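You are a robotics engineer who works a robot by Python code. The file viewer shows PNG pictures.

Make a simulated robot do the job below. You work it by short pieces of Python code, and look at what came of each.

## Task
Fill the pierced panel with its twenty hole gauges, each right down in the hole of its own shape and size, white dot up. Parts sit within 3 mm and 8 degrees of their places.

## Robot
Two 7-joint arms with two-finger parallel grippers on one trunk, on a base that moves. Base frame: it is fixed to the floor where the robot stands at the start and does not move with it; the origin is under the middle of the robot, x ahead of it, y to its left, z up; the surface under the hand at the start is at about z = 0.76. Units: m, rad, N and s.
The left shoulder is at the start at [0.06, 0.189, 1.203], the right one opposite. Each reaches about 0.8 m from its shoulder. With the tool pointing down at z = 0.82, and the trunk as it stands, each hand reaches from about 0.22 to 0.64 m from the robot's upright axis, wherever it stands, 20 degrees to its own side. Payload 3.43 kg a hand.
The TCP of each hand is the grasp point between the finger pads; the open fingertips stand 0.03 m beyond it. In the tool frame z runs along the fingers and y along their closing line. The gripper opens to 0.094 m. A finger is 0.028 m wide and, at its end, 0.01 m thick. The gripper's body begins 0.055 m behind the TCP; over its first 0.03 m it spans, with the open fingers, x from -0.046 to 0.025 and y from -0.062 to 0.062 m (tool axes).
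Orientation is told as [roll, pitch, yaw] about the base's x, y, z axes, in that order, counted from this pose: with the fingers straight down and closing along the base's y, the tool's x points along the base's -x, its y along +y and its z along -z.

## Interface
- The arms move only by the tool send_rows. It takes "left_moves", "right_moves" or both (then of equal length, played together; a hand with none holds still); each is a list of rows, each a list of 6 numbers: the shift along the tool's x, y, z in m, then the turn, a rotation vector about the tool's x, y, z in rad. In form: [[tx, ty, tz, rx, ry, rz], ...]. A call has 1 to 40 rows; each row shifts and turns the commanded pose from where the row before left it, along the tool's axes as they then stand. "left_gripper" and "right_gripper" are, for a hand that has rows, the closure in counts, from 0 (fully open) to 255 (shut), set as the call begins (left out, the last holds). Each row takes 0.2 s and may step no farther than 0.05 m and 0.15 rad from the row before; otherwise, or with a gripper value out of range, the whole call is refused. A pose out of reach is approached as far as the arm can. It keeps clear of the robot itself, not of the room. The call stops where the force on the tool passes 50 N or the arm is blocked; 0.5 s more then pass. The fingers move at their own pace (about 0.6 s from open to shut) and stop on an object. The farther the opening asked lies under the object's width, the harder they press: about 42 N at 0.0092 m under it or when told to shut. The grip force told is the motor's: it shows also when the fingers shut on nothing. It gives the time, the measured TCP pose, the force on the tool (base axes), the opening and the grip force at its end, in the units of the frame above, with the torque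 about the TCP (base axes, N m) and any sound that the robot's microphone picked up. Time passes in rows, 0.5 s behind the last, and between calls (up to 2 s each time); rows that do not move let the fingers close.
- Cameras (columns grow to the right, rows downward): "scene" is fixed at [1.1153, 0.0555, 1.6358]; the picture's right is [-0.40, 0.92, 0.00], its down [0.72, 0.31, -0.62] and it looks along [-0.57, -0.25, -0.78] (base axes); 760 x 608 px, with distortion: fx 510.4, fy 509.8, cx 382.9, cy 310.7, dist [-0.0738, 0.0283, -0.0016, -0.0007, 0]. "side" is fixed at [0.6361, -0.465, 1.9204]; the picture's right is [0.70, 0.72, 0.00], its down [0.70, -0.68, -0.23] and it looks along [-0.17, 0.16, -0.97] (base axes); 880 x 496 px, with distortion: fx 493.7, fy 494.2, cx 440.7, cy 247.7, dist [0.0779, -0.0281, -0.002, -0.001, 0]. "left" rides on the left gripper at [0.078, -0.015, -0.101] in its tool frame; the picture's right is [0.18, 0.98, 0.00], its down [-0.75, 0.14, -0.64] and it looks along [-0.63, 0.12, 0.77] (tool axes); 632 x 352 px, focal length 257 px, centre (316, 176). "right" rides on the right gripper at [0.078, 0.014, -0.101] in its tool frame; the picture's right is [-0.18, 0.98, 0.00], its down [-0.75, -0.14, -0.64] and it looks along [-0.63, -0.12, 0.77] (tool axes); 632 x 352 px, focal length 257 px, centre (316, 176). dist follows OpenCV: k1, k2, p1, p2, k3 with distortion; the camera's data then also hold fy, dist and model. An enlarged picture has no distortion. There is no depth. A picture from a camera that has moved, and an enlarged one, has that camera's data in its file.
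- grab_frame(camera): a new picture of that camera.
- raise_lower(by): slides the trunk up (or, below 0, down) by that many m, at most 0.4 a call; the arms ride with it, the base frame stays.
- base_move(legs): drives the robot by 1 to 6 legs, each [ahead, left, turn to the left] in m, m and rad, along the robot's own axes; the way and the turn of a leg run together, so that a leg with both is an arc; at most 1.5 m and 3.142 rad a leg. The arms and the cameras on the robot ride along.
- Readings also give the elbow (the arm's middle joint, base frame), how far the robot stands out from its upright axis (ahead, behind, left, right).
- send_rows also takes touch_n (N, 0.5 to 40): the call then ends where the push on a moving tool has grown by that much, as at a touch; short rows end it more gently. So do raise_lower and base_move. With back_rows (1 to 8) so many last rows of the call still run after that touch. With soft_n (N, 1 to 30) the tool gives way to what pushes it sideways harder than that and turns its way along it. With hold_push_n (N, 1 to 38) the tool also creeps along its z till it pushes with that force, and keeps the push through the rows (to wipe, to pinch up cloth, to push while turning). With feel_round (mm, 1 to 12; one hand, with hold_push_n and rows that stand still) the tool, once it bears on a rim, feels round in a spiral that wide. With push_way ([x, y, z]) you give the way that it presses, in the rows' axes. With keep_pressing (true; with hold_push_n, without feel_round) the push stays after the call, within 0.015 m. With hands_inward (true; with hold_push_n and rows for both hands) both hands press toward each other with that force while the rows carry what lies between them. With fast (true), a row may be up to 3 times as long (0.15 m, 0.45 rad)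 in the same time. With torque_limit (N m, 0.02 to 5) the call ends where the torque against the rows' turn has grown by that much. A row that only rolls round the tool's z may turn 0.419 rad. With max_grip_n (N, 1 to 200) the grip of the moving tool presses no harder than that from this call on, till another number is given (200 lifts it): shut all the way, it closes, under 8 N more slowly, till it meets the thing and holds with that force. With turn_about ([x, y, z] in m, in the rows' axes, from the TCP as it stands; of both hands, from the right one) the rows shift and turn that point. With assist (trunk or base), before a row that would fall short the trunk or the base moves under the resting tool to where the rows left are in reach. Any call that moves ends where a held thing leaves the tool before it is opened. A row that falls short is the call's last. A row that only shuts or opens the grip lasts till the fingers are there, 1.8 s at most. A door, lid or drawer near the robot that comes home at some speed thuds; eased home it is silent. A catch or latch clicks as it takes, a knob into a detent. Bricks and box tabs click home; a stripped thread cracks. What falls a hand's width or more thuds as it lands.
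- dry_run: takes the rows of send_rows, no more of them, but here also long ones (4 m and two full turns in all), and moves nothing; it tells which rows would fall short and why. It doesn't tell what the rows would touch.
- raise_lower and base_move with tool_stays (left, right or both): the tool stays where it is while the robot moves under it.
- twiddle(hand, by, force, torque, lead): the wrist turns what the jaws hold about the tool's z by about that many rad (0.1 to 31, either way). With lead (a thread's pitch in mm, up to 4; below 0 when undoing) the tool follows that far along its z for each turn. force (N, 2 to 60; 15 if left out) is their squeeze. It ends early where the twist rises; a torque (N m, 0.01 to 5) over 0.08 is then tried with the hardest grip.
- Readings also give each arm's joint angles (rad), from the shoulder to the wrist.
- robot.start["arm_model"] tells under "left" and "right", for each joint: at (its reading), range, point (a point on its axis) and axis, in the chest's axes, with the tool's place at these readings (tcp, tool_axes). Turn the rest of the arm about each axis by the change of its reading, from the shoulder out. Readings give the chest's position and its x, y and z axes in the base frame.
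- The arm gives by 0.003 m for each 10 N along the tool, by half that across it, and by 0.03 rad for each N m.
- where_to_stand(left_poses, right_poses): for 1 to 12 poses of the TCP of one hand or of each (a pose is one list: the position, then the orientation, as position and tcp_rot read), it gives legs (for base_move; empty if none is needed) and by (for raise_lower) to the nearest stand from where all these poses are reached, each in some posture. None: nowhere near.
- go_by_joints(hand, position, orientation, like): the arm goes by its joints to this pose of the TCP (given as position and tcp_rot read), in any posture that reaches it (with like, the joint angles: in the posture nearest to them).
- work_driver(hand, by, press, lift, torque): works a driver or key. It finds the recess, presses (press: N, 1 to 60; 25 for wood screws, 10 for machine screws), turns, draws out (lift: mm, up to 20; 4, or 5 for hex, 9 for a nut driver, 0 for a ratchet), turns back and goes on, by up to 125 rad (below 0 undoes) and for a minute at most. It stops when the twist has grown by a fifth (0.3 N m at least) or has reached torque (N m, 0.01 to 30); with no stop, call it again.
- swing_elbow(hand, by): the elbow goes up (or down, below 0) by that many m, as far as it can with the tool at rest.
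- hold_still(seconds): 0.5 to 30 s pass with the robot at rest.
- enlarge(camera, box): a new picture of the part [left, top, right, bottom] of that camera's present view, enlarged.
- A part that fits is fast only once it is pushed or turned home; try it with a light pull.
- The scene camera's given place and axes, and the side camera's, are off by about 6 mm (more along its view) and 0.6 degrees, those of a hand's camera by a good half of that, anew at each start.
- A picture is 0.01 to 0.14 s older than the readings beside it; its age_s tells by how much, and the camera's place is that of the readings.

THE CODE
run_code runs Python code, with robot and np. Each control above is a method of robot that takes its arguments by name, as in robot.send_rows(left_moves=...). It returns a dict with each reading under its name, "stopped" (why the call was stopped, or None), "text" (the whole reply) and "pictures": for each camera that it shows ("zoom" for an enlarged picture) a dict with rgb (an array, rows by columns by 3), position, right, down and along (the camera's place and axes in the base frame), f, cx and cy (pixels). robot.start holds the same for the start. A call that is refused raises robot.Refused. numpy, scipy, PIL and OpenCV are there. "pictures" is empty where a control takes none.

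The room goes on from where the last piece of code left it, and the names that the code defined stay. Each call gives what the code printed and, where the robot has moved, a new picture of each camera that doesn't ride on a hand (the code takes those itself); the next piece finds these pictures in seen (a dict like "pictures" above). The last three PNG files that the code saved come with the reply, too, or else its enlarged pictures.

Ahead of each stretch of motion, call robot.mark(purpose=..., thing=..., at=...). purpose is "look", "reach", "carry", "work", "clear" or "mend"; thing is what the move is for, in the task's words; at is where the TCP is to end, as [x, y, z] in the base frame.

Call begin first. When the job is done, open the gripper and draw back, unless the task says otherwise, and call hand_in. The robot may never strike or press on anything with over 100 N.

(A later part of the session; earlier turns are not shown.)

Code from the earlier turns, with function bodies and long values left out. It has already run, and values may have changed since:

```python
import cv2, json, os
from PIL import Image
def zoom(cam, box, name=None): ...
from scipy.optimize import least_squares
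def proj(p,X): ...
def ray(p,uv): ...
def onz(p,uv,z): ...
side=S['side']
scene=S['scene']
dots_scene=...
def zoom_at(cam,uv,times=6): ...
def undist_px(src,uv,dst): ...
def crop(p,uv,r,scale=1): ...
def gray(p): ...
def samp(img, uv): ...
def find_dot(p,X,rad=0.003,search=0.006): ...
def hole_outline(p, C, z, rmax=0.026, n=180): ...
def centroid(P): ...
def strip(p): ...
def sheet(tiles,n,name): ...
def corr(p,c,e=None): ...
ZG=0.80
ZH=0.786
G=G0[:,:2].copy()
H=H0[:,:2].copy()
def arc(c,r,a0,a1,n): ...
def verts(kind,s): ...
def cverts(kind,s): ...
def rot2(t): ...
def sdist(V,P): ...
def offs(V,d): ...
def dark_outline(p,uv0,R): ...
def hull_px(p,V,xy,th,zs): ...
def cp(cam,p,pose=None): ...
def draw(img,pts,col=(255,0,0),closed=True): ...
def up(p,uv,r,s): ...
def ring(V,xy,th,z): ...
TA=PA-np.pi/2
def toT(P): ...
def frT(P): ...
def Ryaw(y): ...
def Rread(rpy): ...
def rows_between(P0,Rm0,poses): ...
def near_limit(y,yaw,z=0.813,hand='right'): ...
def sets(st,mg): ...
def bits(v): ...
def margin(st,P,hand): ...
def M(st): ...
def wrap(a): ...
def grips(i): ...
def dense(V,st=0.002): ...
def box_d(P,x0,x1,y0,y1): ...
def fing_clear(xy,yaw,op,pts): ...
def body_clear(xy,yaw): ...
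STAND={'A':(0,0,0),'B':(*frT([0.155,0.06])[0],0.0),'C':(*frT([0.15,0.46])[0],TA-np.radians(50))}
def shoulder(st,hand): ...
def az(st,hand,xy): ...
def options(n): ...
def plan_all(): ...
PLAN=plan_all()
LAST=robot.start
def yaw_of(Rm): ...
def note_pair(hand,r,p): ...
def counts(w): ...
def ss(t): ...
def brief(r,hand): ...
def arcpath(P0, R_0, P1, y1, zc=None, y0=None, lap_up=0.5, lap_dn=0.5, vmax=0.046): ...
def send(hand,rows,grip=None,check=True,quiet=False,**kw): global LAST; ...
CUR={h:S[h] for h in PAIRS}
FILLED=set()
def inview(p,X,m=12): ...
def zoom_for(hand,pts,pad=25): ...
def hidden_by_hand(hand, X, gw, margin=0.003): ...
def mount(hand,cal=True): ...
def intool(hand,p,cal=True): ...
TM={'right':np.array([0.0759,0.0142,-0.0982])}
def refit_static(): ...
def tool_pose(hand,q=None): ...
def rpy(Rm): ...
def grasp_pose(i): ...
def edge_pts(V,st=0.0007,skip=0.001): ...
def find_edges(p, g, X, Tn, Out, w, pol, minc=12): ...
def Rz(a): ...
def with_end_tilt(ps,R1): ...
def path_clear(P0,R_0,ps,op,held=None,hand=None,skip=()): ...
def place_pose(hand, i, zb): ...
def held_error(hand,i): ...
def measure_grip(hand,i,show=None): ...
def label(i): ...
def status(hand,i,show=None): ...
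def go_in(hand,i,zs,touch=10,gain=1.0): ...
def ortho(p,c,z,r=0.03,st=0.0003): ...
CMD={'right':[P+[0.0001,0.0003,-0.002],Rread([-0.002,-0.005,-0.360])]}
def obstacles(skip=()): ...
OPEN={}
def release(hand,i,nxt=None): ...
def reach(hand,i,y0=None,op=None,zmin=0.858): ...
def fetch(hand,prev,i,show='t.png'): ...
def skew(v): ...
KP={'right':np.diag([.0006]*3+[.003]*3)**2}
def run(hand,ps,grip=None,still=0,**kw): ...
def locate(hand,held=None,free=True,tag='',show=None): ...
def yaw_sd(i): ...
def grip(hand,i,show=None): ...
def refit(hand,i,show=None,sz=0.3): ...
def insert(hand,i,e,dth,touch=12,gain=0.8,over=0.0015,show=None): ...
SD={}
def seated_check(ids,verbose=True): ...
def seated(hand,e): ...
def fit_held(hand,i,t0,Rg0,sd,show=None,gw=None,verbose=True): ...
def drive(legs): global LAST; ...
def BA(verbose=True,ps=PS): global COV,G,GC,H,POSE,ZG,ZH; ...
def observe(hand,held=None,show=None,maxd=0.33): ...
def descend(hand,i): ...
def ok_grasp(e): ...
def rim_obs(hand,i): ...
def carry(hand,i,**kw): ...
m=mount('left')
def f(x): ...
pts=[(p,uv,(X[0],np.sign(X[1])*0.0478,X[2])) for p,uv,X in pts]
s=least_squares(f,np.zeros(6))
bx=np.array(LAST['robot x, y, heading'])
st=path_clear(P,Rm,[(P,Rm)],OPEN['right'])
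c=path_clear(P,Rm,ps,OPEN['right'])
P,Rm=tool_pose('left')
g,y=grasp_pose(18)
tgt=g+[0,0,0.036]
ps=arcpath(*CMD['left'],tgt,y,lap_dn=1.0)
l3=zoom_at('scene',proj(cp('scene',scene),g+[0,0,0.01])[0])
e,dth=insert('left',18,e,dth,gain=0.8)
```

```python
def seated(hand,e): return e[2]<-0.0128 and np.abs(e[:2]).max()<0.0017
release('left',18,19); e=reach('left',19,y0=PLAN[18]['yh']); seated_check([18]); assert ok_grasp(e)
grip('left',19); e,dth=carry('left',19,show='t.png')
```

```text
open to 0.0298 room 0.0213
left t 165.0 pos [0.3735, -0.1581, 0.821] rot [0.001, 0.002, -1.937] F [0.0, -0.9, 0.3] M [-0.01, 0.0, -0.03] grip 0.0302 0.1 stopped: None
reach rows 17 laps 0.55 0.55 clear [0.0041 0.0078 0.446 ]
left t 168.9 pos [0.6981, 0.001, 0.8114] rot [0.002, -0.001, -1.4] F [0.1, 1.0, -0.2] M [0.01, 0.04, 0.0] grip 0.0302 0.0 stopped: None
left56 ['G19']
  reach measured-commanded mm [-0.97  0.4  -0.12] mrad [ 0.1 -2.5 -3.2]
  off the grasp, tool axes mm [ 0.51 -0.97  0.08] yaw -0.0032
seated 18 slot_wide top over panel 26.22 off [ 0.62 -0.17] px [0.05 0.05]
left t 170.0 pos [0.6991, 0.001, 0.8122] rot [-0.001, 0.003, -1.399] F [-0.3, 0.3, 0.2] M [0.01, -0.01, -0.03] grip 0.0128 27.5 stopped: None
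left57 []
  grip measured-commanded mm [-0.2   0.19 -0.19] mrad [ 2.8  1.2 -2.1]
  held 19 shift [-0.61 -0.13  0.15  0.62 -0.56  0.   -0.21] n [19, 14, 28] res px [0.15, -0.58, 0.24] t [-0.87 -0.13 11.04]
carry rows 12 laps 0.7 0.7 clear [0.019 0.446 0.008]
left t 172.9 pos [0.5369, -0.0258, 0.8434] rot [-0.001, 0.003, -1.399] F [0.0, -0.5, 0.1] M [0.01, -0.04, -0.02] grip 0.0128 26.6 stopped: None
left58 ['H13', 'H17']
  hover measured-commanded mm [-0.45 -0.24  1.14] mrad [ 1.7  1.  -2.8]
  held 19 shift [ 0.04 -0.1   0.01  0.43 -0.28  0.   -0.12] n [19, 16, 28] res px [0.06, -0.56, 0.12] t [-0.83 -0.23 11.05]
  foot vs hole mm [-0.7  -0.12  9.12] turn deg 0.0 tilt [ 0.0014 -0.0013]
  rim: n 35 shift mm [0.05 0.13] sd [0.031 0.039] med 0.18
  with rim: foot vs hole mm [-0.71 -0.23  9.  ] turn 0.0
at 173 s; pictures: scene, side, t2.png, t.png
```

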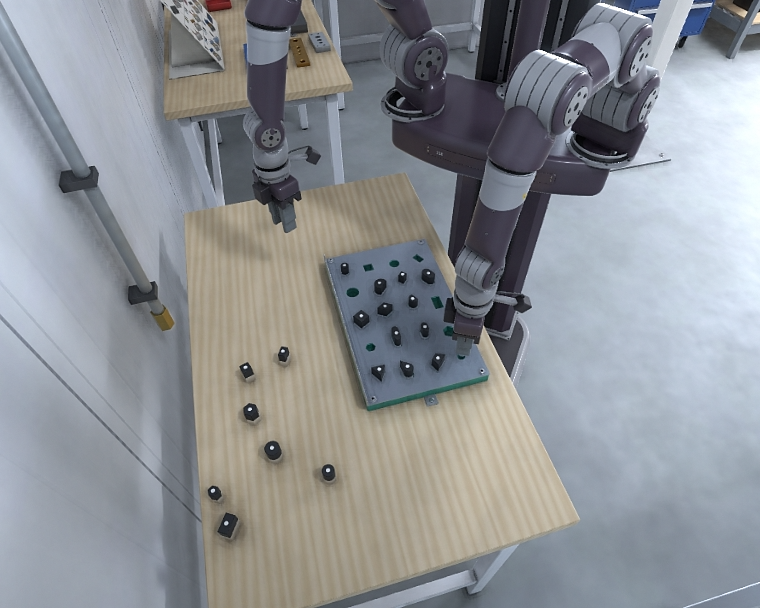

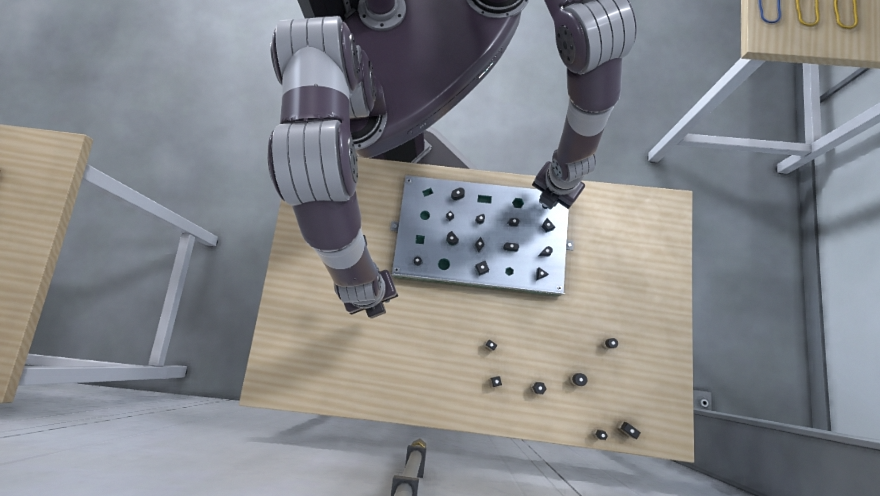

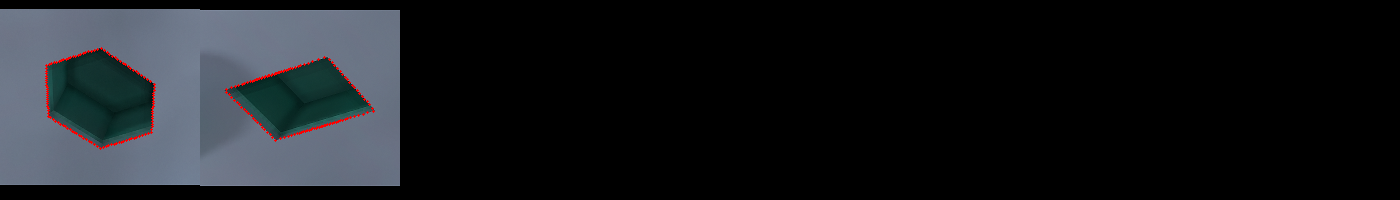

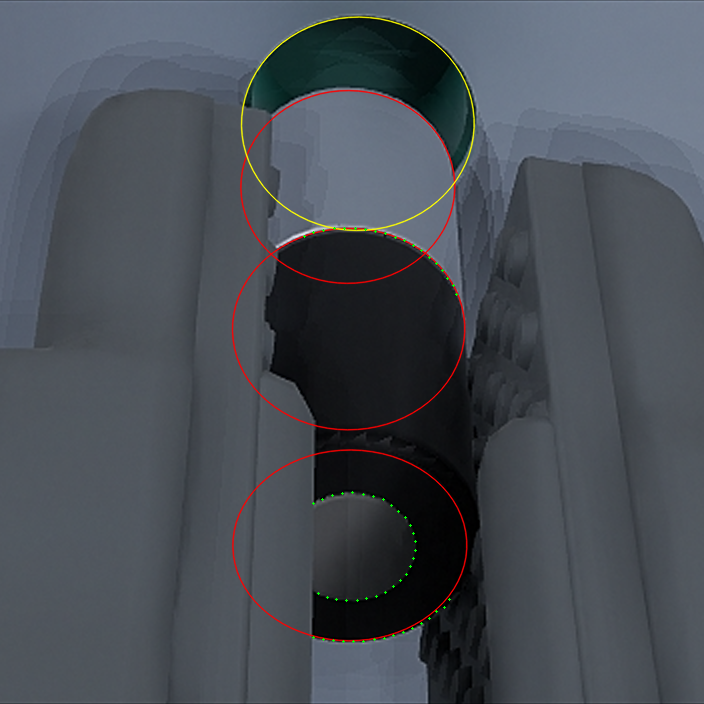

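```python
e,dth=insert('left',19,e,dth,gain=0.65); assert seated('left',e),'not seated'
release('left',19,10)
b0=np.array(LAST['robot x, y, heading']); b0[2]=0.0; C=np.array(STAND['C']); dthb=C[2]-b0[2]
V=np.array([[np.sin(dthb),-(1-np.cos(dthb))],[1-np.cos(dthb),np.sin(dthb)]])/dthb; leg=np.linalg.solve(V,rot2(b0[2]).T@(C[:2]-b0[:2]))
g,y=grasp_pose(10); tgt=np.r_[b0[:2]+rot2(-dthb)@(g[:2]-C[:2]),0.88]; P,Rm=CMD['left']; print(leg,dthb,tgt,toT(tgt))
for s in np.linspace(0.001,1,6):
    a=dthb*s; pos=b0[:2]+np.array([[np.sin(a),-(1-np.cos(a))],[1-np.cos(a),np.sin(a)]])/dthb@leg
    print('base',toT(pos)[0].round(3),'left',toT(pos+rot2(a)@(tgt[:2]-b0[:2]))[0].round(3),'right',toT(pos+rot2(a)@(CMD['right'][0][:2]-b0[:2]))[0].round(3))
st=path_clear(P,Rm,[(P,Rm)],OPEN['left'])
for lu in (.7,.55,.4,.25):
    ps=arcpath(P,Rm,tgt,y-dthb,0.88,y0=PLAN[19]['yh'],lap_up=lu); c=path_clear(P,Rm,ps,OPEN['left'])
    if c[0]>st[0]-.0007: break
robot.mark(purpose='reach',thing=label(10),at=[float(v) for v in tgt])
r=run('left',ps); assert r['stopped'] is None
seated_check(sorted(FILLED))
```

```text
left t 174.6 pos [0.5383, -0.0251, 0.8201] rot [-0.001, 0.003, -1.399] F [-0.3, -0.3, 5.2] M [0.01, 0.03, -0.03] grip 0.0128 27.2 stopped: None
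left59 ['H13']
  seat measured-commanded mm [0.35 0.03 1.37] mrad [-1.1  2.5 -3.2]
  held 19 shift [-0.01 -0.12  0.03  0.48 -0.26  0.   -0.11] n [19, 16, 28] res px [0.05, -0.48, 0.1] t [-0.89 -0.25 11.07]
  foot vs hole mm [  0.27  -0.   -14.46] turn deg 0.0 tilt [0.0031 0.0011]
open to 0.0269 room 0.0187
left t 175.3 pos [0.5382, -0.0247, 0.8199] rot [-0.005, 0.002, -1.4] F [-0.3, -1.1, 0.2] M [0.02, -0.03, -0.02] grip 0.0268 0.1 stopped: None
[-0.00549321  0.46290744] -1.7601645506362813 [0.61933688 0.23341637 0.88      ] [[0.21000667 0.6276612  0.88      ]]
base [0.157 0.055] left [0.211 0.628] right [0.642 0.047]
base [0.097 0.124] left [0.344 0.644] right [ 0.548 -0.05 ]
base [0.063 0.21 ] left [0.475 0.612] right [ 0.427 -0.11 ]
base [0.062 0.302] left [0.586 0.538] right [ 0.293 -0.123]
base [0.092 0.389] left [0.666 0.43 ] right [ 0.163 -0.09 ]
base [0.15 0.46] left [0.703 0.301] right [ 0.052 -0.014]
left t 178.7 pos [0.6205, 0.2334, 0.8799] rot [0.001, -0.003, -1.198] F [0.1, -0.5, -0.2] M [-0.02, -0.03, 0.0] grip 0.0268 0.1 stopped: None
seated 0 sq_s top over panel 26.26 off [ 0.4  -0.52] px [0.06 0.06]
seated 1 D_s top over panel 26.29 off [0.59 0.28] px [0.08 0.09]
seated 2 sq_l top over panel 26.12 off [0.26 0.07] px [0.06 0.07]
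seated 3 slot_s top over panel 26.26 off [0.34 0.49] px [0.07 0.08]
seated 4 rhomb top over panel 26.28 off [-0.11 -0.38] px [0.06 0.06]
seated 5 D_l top over panel 26.16 off [0.24 0.47] px [0.01 0.01]
seated 6 drop top over panel 26.28 off [-0.38 -1.29] px [0.06 0.07]
seated 7 slot_long top over panel 26.24 off [-0.49 -0.46] px [0.09 0.1 ]
seated 8 circ_ms top over panel 26.29 off [-0.35 -0.31] px [0. 0.]
seated 9 tri top over panel 26.09 off [ 0.36 -0.1 ] px [0.06 0.07]
seated 12 trap top over panel 26.33 off [-0.13  0.02] px [0.01 0.01]
seated 18 slot_wide top over panel 26.21 off [ 0.62 -0.18] px [0.04 0.04]
seated 19 circ_s top over panel 26.29 off [0.33 0.33] px [0.06 0.06]
at 179 s; pictures: scene, side, 674_zoom.png, 675_zoom.png, 676_zoom.png
```

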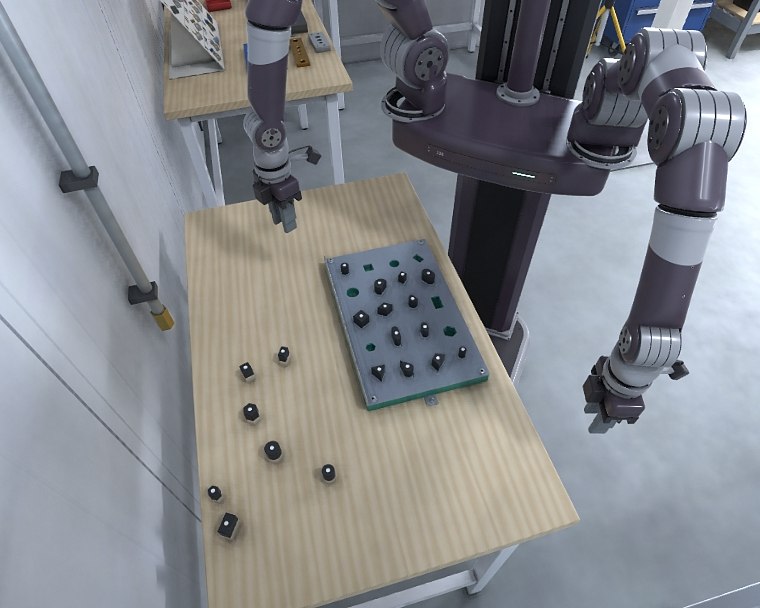

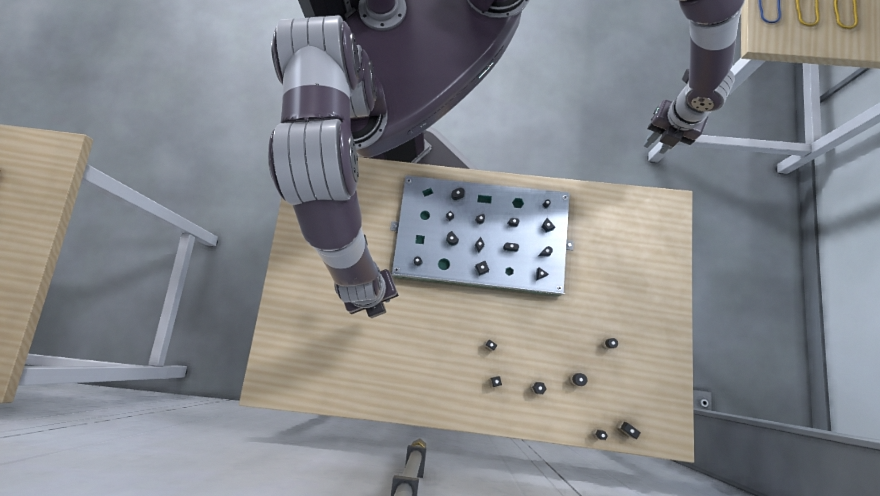

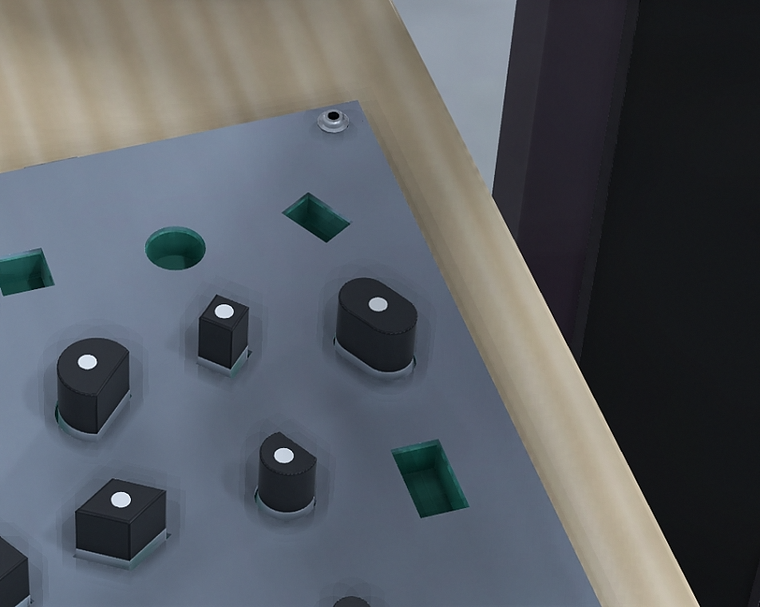

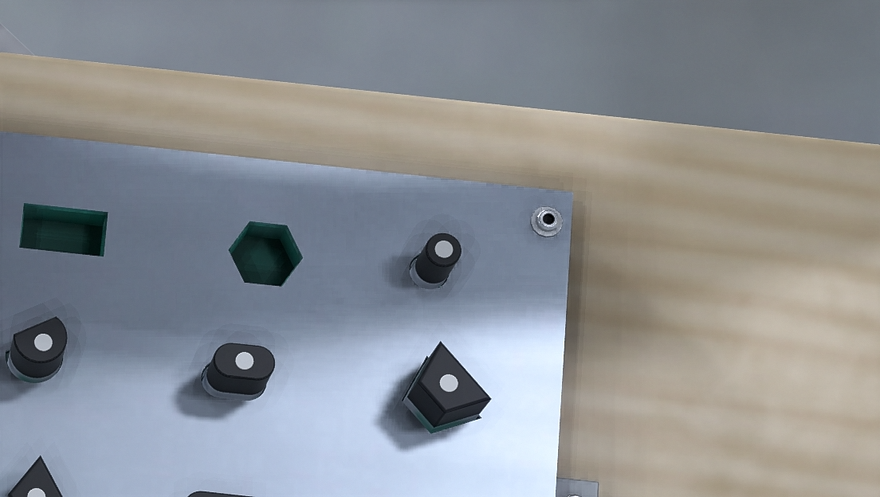

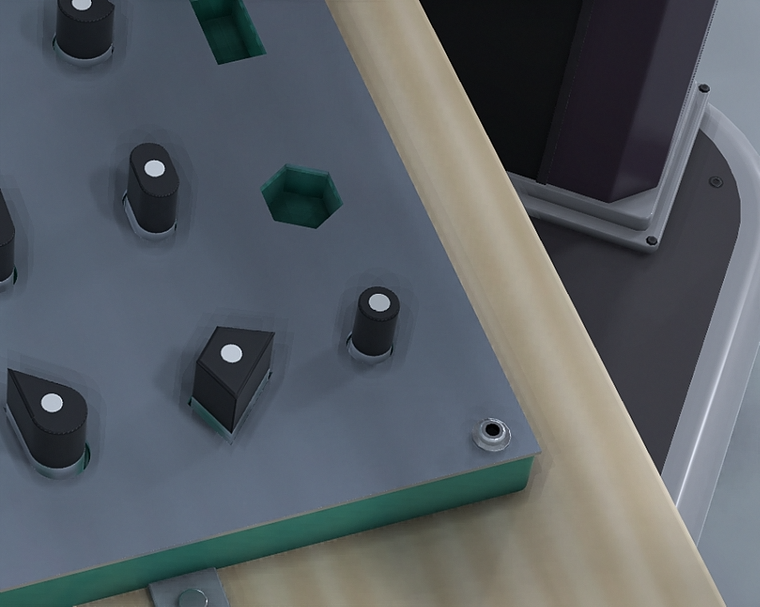

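```python
robot.mark(purpose='reach',thing=label(10),at=[float(g[0]),float(g[1]),0.88])
r=drive([[float(leg[0]),float(leg[1]),float(dthb)]])
locate('left',tag='reach'); print(toT(r['robot x, y, heading'][:2]),np.degrees(r['robot x, y, heading'][2]-TA))
P,Rm=tool_pose('left'); print(P-grasp_pose(10)[0],wrap(yaw_of(Rm)-grasp_pose(10)[1]))
Image.fromarray(CUR['left']['rgb']).resize((1264,704)).save('l.png')
```

```text
clock: 183.4
left_position: [0.6761, -0.3512, 0.8801]
left_tcp_rot: [0.003, -0.003, -2.969]
left_contact_force: [0.3, 0.3, -0.1]
left_moment: [-0.02, 0.0, 0.0]
left_grip_width: 0.0268
left_grip_force: 0.1
left_joint angles: [0.305, 0.853, 0.503, 1.316, 0.007, 0.468, -1.508]
left_elbow: [0.6625, -0.2001, 1.3107]
right_position: [0.0222, -0.0392, 0.9308]
right_tcp_rot: [-0.003, 0.002, -2.168]
right_contact_force: [0.3, 0.5, 0.6]
right_moment: [0.0, -0.02, -0.01]
right_grip_width: 0.0283
right_grip_force: 0.0
right_joint angles: [0.679, 0.372, 0.747, 1.799, -0.005, 0.225, -0.278]
right_elbow: [0.0961, 0.0227, 1.3947]
trunk travel left (down, up): [-0.779, 0.211]
robot x, y, heading: [0.4551, 0.1822, -1.775]
stands out: [0.532, 0.26, 0.412, 0.438]
chest position: [0.4583, 0.1776, 1.206]
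chest axes: [[-0.1987, -0.9801, -0.0013], [0.9801, -0.1987, 0.0005], [-0.0008, -0.0012, 1.0]]
cut short: leg 1
left60 ['G10', 'G11', 'H16']
   seated dots [9]
  reach measured-commanded mm [ 0.79 -1.75  0.27] mrad [-4.3  2.  -0.7]
[[0.14603333 0.46796059]] -50.85000863572112
[-0.0018592   0.00366094  0.06741478] -0.012621341976112532
at 183 s; pictures: scene, side, l.png
```

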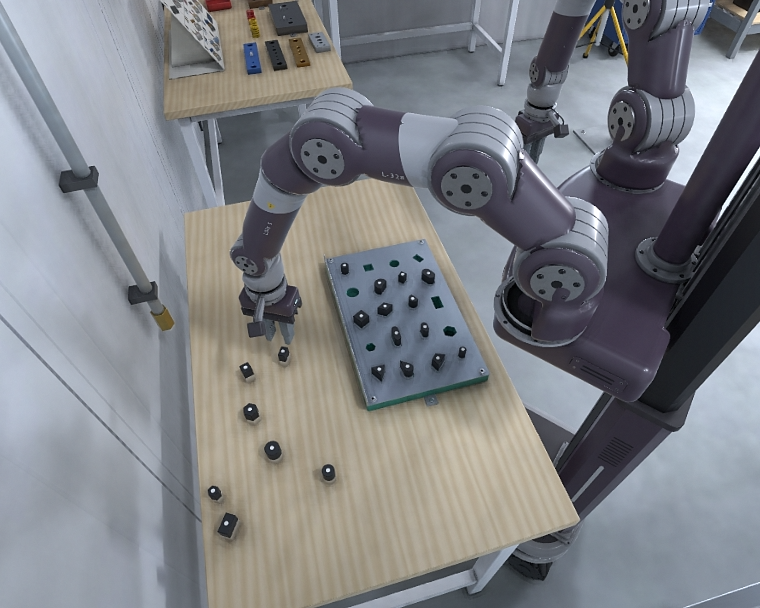

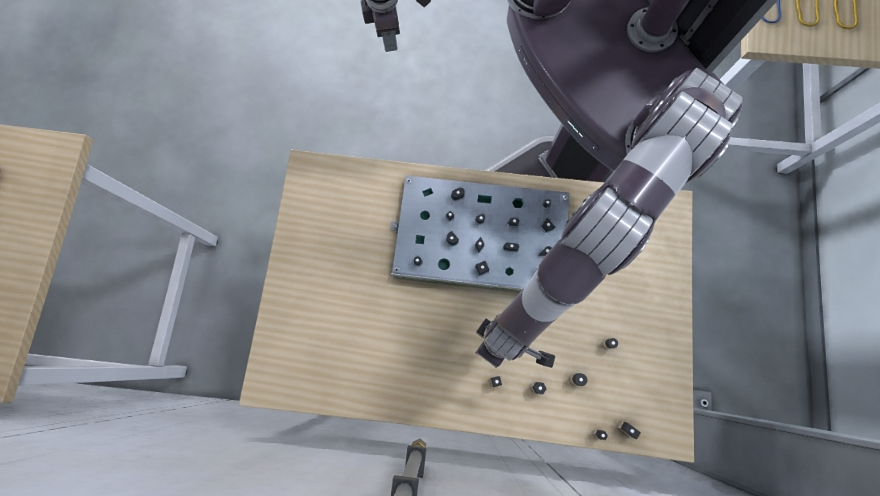

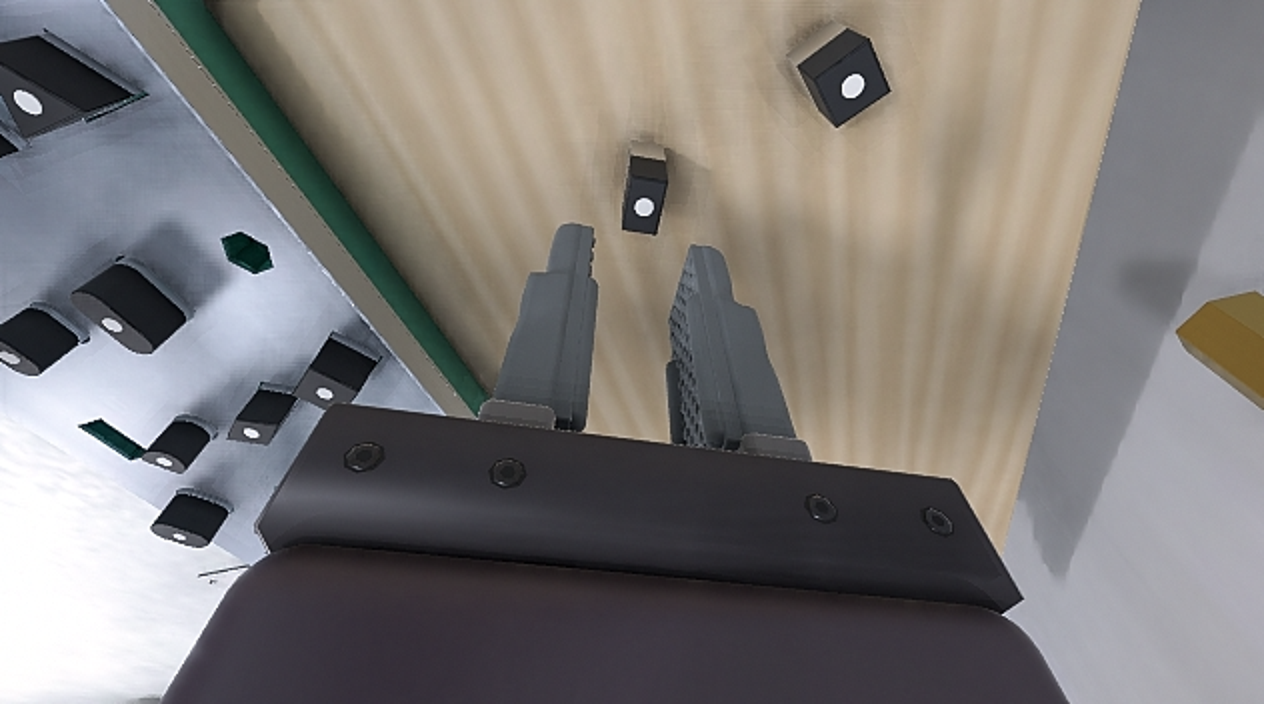

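```python
print(r['stopped'],{k:v for k,v in r.items() if k not in('pictures','text') and 'left' not in k and 'right' not in k})
seated_check([0,1,2,8,18,19])
for i in (15,16,17,13):
    p=cp('scene',zoom_at('scene',dots_scene[i])); d=find_dot(p,np.r_[G[i],ZG],rad=0.0035); print(i,((onz(p,d[0],ZG)[0,:2]-G[i])*1000).round(2))
z=zoom('scene',[440,480,620,608],'z1.png')
```

```text
None {'stopped': None, 'clock': 183.4, 'robot x, y, heading': [0.4551, 0.1822, -1.775], 'stands out': [0.532, 0.26, 0.412, 0.438], 'chest position': [0.4583, 0.1776, 1.206], 'chest axes': [[-0.1987, -0.9801, -0.0013], [0.9801, -0.1987, 0.0005], [-0.0008, -0.0012, 1.0]], 'cut short': 'leg 1'}
seated 0 sq_s top over panel 26.26 off [ 0.4  -0.52] px [0.05 0.05]
seated 1 D_s top over panel 26.31 off [0.58 0.28] px [0.07 0.08]
seated 2 sq_l top over panel 26.12 off [0.26 0.07] px [0.06 0.07]
seated 8 circ_ms top over panel 26.29 off [-0.34 -0.31] px [0.01 0.01]
seated 18 slot_wide top over panel 26.23 off [ 0.61 -0.16] px [0.05 0.05]
seated 19 circ_s top over panel 26.3 off [0.33 0.33] px [0.05 0.05]
15 [-0.01  0.06]
16 [-0.02 -0.03]
17 [ 0.   -0.02]
13 [ 0.01 -0.01]
at 183 s; pictures: z1.png
```

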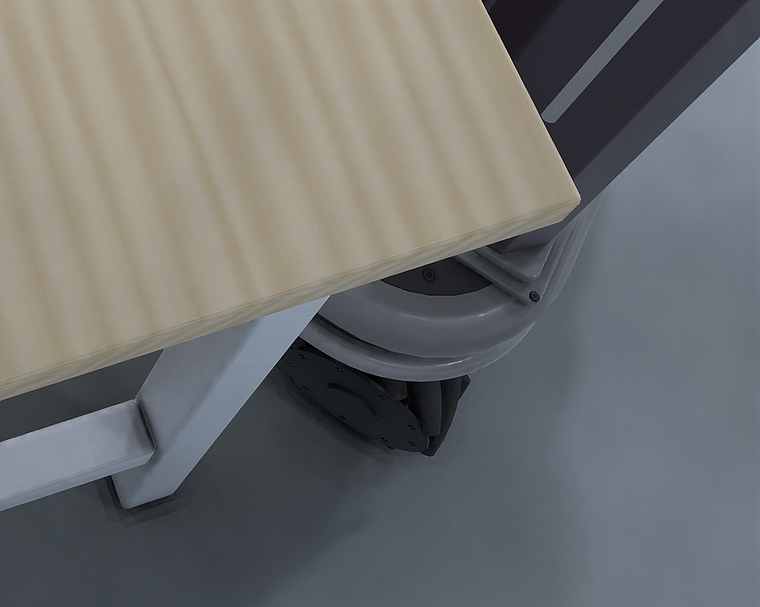

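```python
CMD['left'][0]=(CMD['left'][0]+tool_pose('left')[0])/2
e=descend('left',10); assert ok_grasp(e)
grip('left',10); e,dth=carry('left',10,show='t.png')
```

```text
descend 5 [0.0065 0.169  1.    ]
left t 184.9 pos [0.6776, -0.3552, 0.8126] rot [0.001, -0.001, -2.961] F [-0.2, 0.9, -0.2] M [-0.02, -0.03, 0.01] grip 0.0268 0.0 stopped: None
left61 ['G10', 'G11', 'H16']
  reach measured-commanded mm [ 0.28 -0.17 -0.17] mrad [-1.   1.3 -3.9]
  off the grasp, tool axes mm [0.17 0.19 0.1 ]
left t 185.7 pos [0.6771, -0.3549, 0.8127] rot [-0.001, 0.0, -2.96] F [0.7, -0.1, -1.2] M [0.01, 0.0, 0.01] grip 0.013 27.9 stopped: None
left62 ['G11', 'H16']
  grip measured-commanded mm [-0.37  0.06  0.07] mrad [ 1.9  0.  -2.6]
  held 10 shift [ 0.13 -0.17  0.35 -0.02 -0.41  1.63 -0.01] n [16, 10, 29] res px [0.11, -0.25, -0.05] t [ 0.47 -0.17 11.34]
carry rows 17 laps 0.7 0.7 clear [0.019 0.169 0.008]
left t 189.6 pos [0.315, -0.2045, 0.8432] rot [-0.001, -0.004, -1.933] F [0.4, -0.7, -0.7] M [-0.01, 0.01, 0.0] grip 0.013 27.2 stopped: None
left63 ['H11']
   seated dots [0, 1, 5, 18]
  hover measured-commanded mm [0.41 0.28 0.87] mrad [-2.5  1.3  0.8]
  held 10 shift [-0.06  0.05  0.07  0.01 -0.39  0.92 -0.  ] n [17, 10, 29] res px [0.11, -0.37, -0.08] t [ 0.41 -0.13 11.41]
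  foot vs hole mm [0.34 0.06 8.85] turn deg -0.0 tilt [0.0015 0.0029]
  rim: n 55 shift mm [-0.    0.01] sd [0.024 0.026] med 0.03
  with rim: foot vs hole mm [0.34 0.05 8.85] turn -0.0
at 190 s; pictures: scene, side, t2.png, t.png
```

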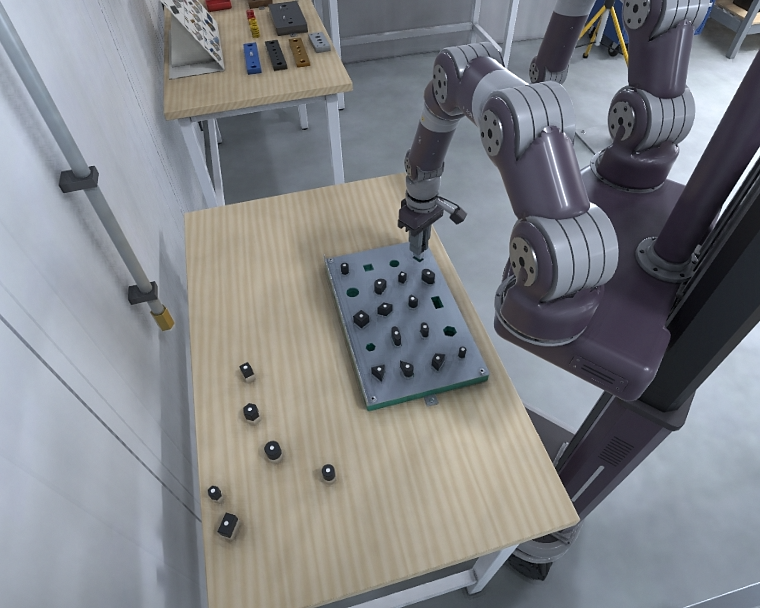

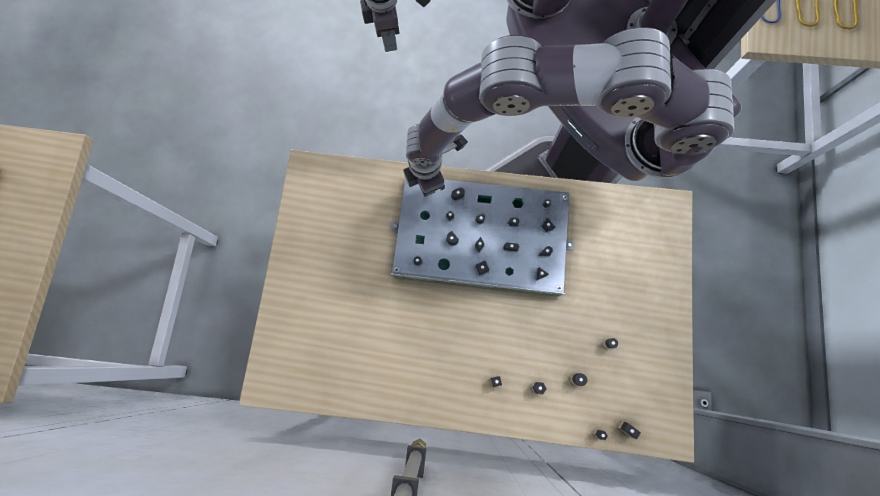

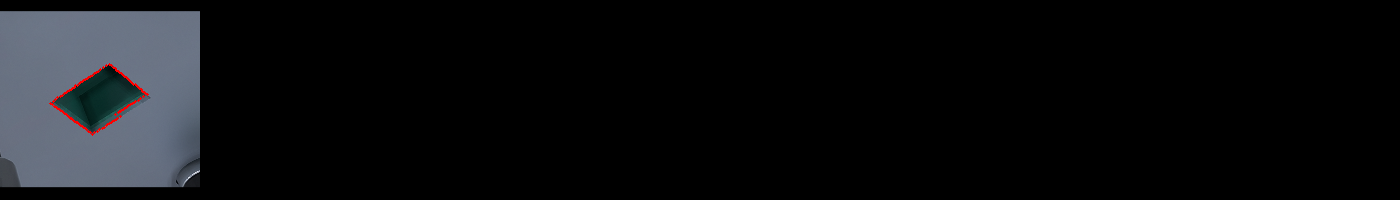

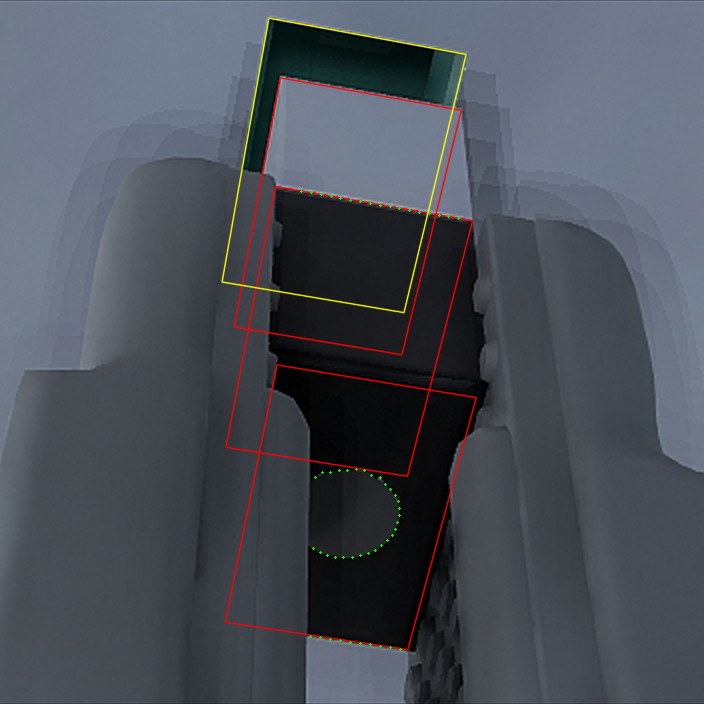

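```python
def step(hand,prev,i,e,dth):
    e,dth=insert(hand,prev,e,dth,gain=0.65); assert seated(hand,e),'not seated'
    release(hand,prev,i); e=reach(hand,i,y0=PLAN[prev]['yh']); seated_check([j for j in FILLED if j not in SD]); assert ok_grasp(e)
    grip(hand,i); return carry(hand,i,show='t.png')
e,dth=step('left',10,11,e,dth)
```

```text
left t 191.2 pos [0.3152, -0.2048, 0.8206] rot [-0.001, -0.004, -1.933] F [0.7, 1.0, 2.2] M [0.09, -0.07, 0.0] grip 0.013 27.1 stopped: None
left64 []
   seated dots [0, 5, 18]
  seat measured-commanded mm [-0.34 -0.38  2.22] mrad [-3.   0.9  0.4]
  held 10 shift [-0.16  0.01  0.1  -0.02 -0.19  0.98 -0.08] n [16, 10, 29] res px [0.06, -0.28, 0.02] t [ 0.31 -0.16 11.44]
  foot vs hole mm [ -0.5   -0.57 -13.35] turn deg -0.04 tilt [0.0017 0.0031]
open to 0.0319 room 0.0347
left t 191.8 pos [0.3149, -0.207, 0.8198] rot [0.0, 0.0, -1.933] F [-0.3, 0.0, 0.5] M [0.02, 0.02, -0.03] grip 0.0323 0.1 stopped: None
reach rows 20 laps 0.4 0.55 clear [0.0089 0.0064 0.1028]
left t 197.0 pos [0.7393, -0.4041, 0.811] rot [0.0, -0.008, -2.129] F [0.1, 0.1, -0.4] M [0.0, 0.0, -0.01] grip 0.0323 0.1 stopped: None
left65 ['G11']
  reach measured-commanded mm [-0.58 -0.75 -0.98] mrad [-4.9  3.7 -0.8]
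  off the grasp, tool axes mm [-0.97 -0.1   0.96] yaw -0.0008
seated 10 hidden in a camera
left t 197.7 pos [0.7393, -0.4046, 0.8111] rot [0.0, -0.003, -2.129] F [-1.5, 0.1, 0.7] M [-0.02, 0.01, 0.01] grip 0.0181 27.2 stopped: None
left66 []
  grip measured-commanded mm [-0.31 -1.21 -0.9 ] mrad [-1.6  0.9  0.7]
  held 11 shift [ 0.47 -0.14  0.45 -0.04 -0.58  4.12 -0.15] n [24, 19, 40] res px [0.08, -0.25, 0.11] t [ 2.   -0.14 10.4 ]
carry rows 17 laps 0.7 0.7 clear [0.02  0.103 0.008]
left t 202.3 pos [0.3864, -0.3024, 0.8419] rot [0.005, -0.004, -2.449] F [0.4, 0.6, -0.7] M [0.0, -0.03, 0.0] grip 0.0181 27.0 stopped: None
left67 ['H15']
   seated dots [8]
  hover measured-commanded mm [-0.43 -0.72 -0.09] mrad [-5.2 -1.5  5.3]
  held 11 shift [-0.02 -0.03 -0.02 -0.   -0.07  0.75 -0.12] n [24, 19, 40] res px [-0.01, -0.26, 0.11] t [ 1.99 -0.17 10.38]
  foot vs hole mm [-0.42 -0.94  7.92] turn deg 0.26 tilt [-0.0014  0.0053]
  rim: n 66 shift mm [-0.02 -0.01] sd [0.02  0.024] med 0.04
  with rim: foot vs hole mm [-0.42 -0.94  7.92] turn 0.26
at 202 s; pictures: scene, side, t2.png, t.png
```

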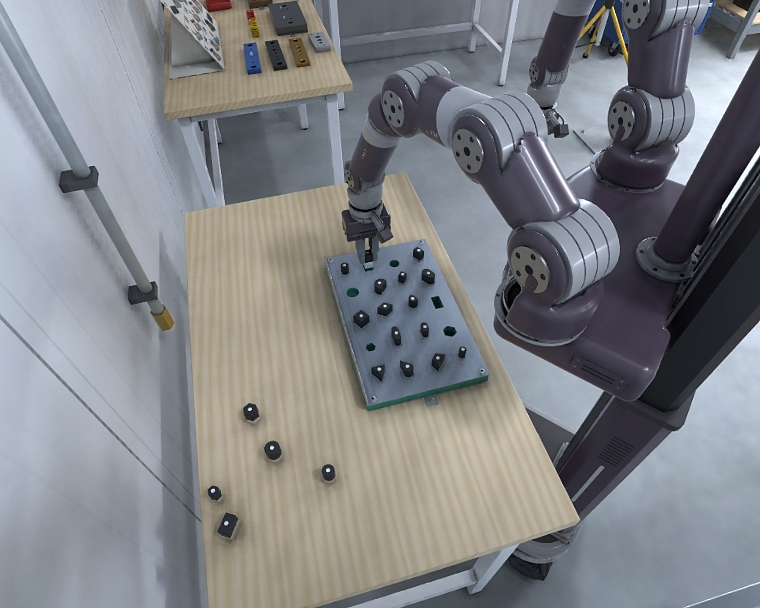

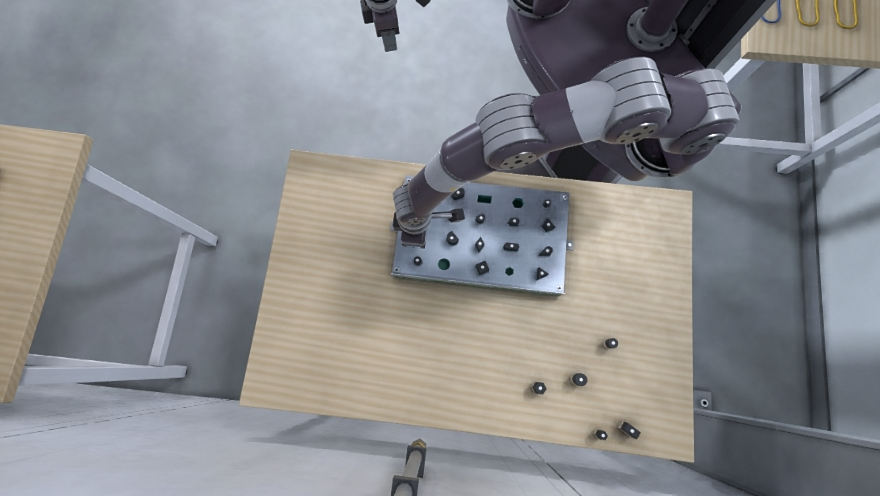

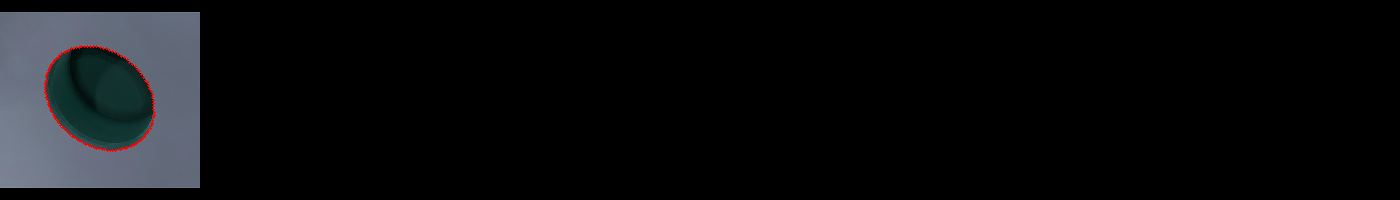

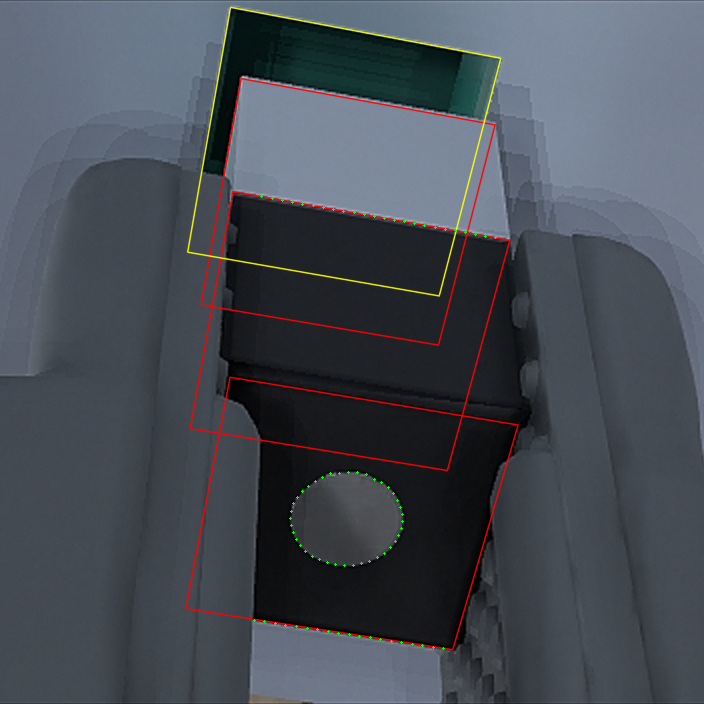

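```python
e,dth=step('left',11,13,e,dth)
```

```text
left t 204.0 pos [0.3862, -0.3019, 0.8187] rot [0.005, -0.004, -2.449] F [0.7, 0.9, 0.4] M [0.0, 0.01, -0.02] grip 0.0181 27.7 stopped: None
left68 ['H15']
   seated dots [8]
  seat measured-commanded mm [-0.46 -0.58  1.04] mrad [-4.7 -2.2  7. ]
  held 11 shift [-0.01 -0.04 -0.06 -0.02 -0.04  0.55 -0.11] n [24, 19, 40] res px [-0.01, -0.16, 0.08] t [ 2.   -0.17 10.34]
  foot vs hole mm [ -0.33  -0.57 -14.18] turn deg 0.28 tilt [-0.0023  0.0051]
open to 0.0369 room 0.017
left t 204.5 pos [0.3841, -0.3019, 0.8174] rot [0.005, -0.001, -2.457] F [0.0, 0.3, 0.1] M [-0.01, -0.04, 0.01] grip 0.0372 0.1 stopped: None
reach rows 19 laps 0.4 0.55 clear [0.0089 0.0063 0.1045]
left t 209.3 pos [0.815, -0.3466, 0.8112] rot [0.001, -0.004, -1.405] F [-0.2, -0.4, 0.4] M [-0.01, 0.02, 0.0] grip 0.0372 0.1 stopped: None
left69 ['G13', 'G14', 'G16']
  reach measured-commanded mm [ 0.27 -0.25 -0.54] mrad [-2.3  0.3  4.3]
  off the grasp, tool axes mm [-0.29  0.21  0.56] yaw 0.0043
seated 10 hidden in a camera
seated 11 hidden in a camera
left t 210.1 pos [0.8152, -0.3469, 0.8112] rot [-0.001, 0.0, -1.406] F [-0.6, 0.6, 0.9] M [0.01, -0.02, -0.01] grip 0.0233 28.0 stopped: None
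left70 ['G14', 'G16']
  grip measured-commanded mm [ 0.26 -0.43 -0.69] mrad [-0.3 -0.8  3.2]
  held 13 shift [-0.68 -0.21  0.38 -0.08 -0.73  0.85 -0.11] n [33, 29, 40] res px [0.07, -0.38, 0.04] t [-0.26 -0.21 10.69]
carry rows 18 laps 0.7 0.7 clear [0.018 0.104 0.008]
left t 214.8 pos [0.4878, -0.0683, 0.8403] rot [-0.001, 0.0, -1.406] F [0.2, -0.2, -1.2] M [-0.02, 0.0, 0.0] grip 0.0232 27.1 stopped: None
left71 ['H17']
   seated dots [12, 19]
  hover measured-commanded mm [-1.29  0.39 -1.14] mrad [-0.8 -2.   4.3]
  held 13 shift [-0.05 -0.03  0.   -0.   -0.17 -0.33 -0.02] n [33, 29, 40] res px [0.01, -0.21, -0.03] t [-0.31 -0.23 10.69]
  foot vs hole mm [-1.22  0.29  6.84] turn deg 0.27 tilt [-0.002  0.001]
  rim: n 58 shift mm [0.06 0.  ] sd [0.022 0.036] med 0.07
  with rim: foot vs hole mm [-1.23  0.29  6.84] turn 0.27
at 215 s; pictures: scene, side, t2.png, t.png
```

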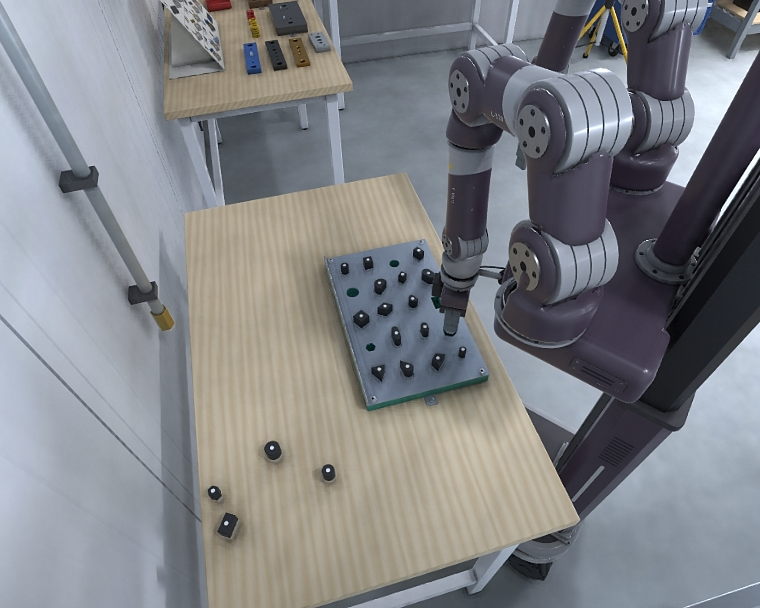

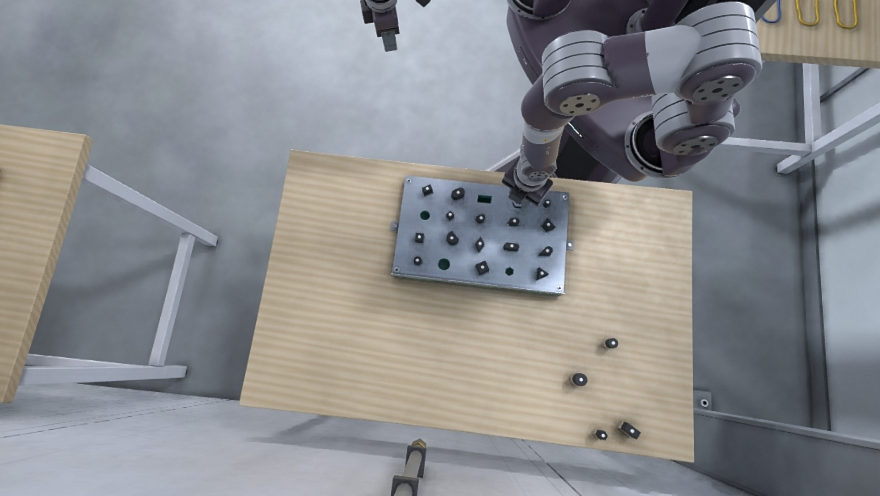

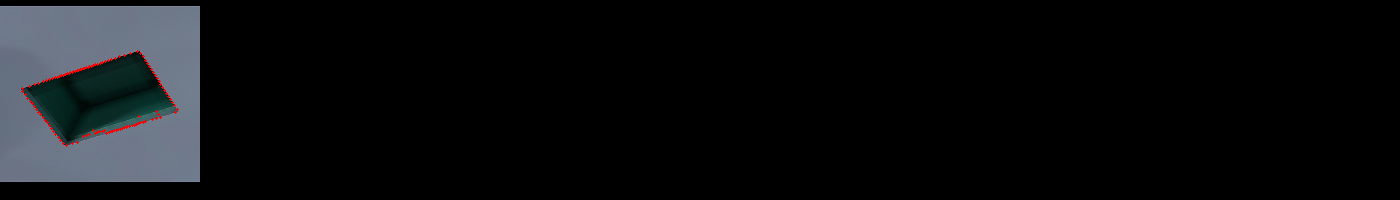

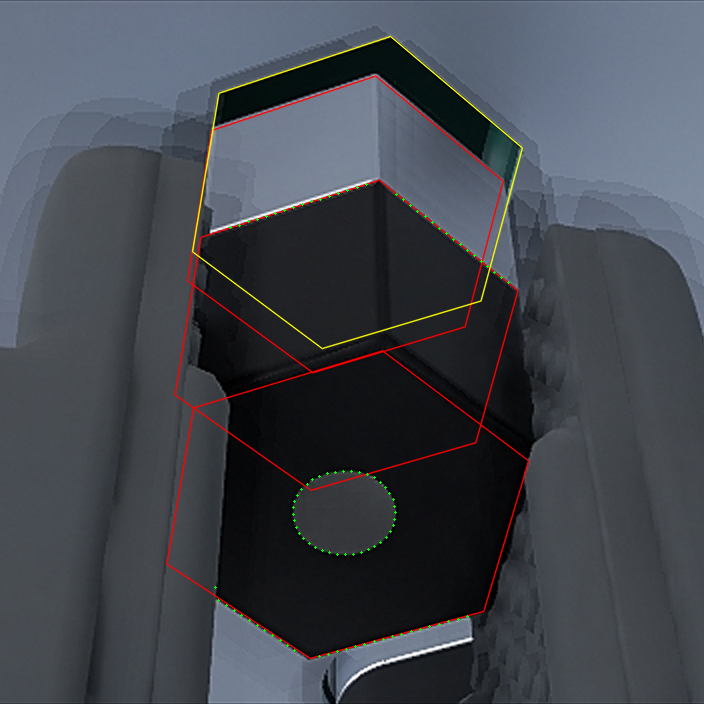

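```python
seated_check([10,11]); tiles=[]
for i in (10,11):
    X=np.r_[H[i],ZH+0.026]
    for c,src in (('side',side),('scene',scene)):
        p=cp(c,zoom_at(c,proj(cp(c,src),X)[0])); q=up(p,proj(p,X)[0],80,2); cv2.circle(q['rgb'],(160,160),2,(255,0,0),-1); tiles.append(q['rgb'])
        d=X-p['position']; dist=np.linalg.norm(d); k=np.sqrt(abs(d[2])/dist/(d@p['along']/dist)**3); r=find_dot(p,X,rad=0.0035*k,search=0.004)
        print(i,c,None if r is None else (r[0]-proj(p,X)[0],r[1]/(np.pi*(0.0035*k*p['f']/dist)**2)))
sheet(tiles,4,'t.png')
```

```text
seated 10 rect_s top over panel 26.16 off [-0.56 -0.18] px [0.1 0.1]
seated 11 sq_m top over panel 26.08 off [-0.29 -0.17] px [0.05 0.05]
10 side (array([-1.31609323, -0.68756679]), np.float64(1.0193789960535917))
10 scene (array([ 0.19265649, -1.40012327]), np.float64(1.0224021216123123))
11 side (array([-0.84628925, -0.32039188]), np.float64(1.0205976396507523))
11 scene (array([-0.15159713, -0.76486677]), np.float64(1.027247380796634))
at 215 s; pictures: t.png
```

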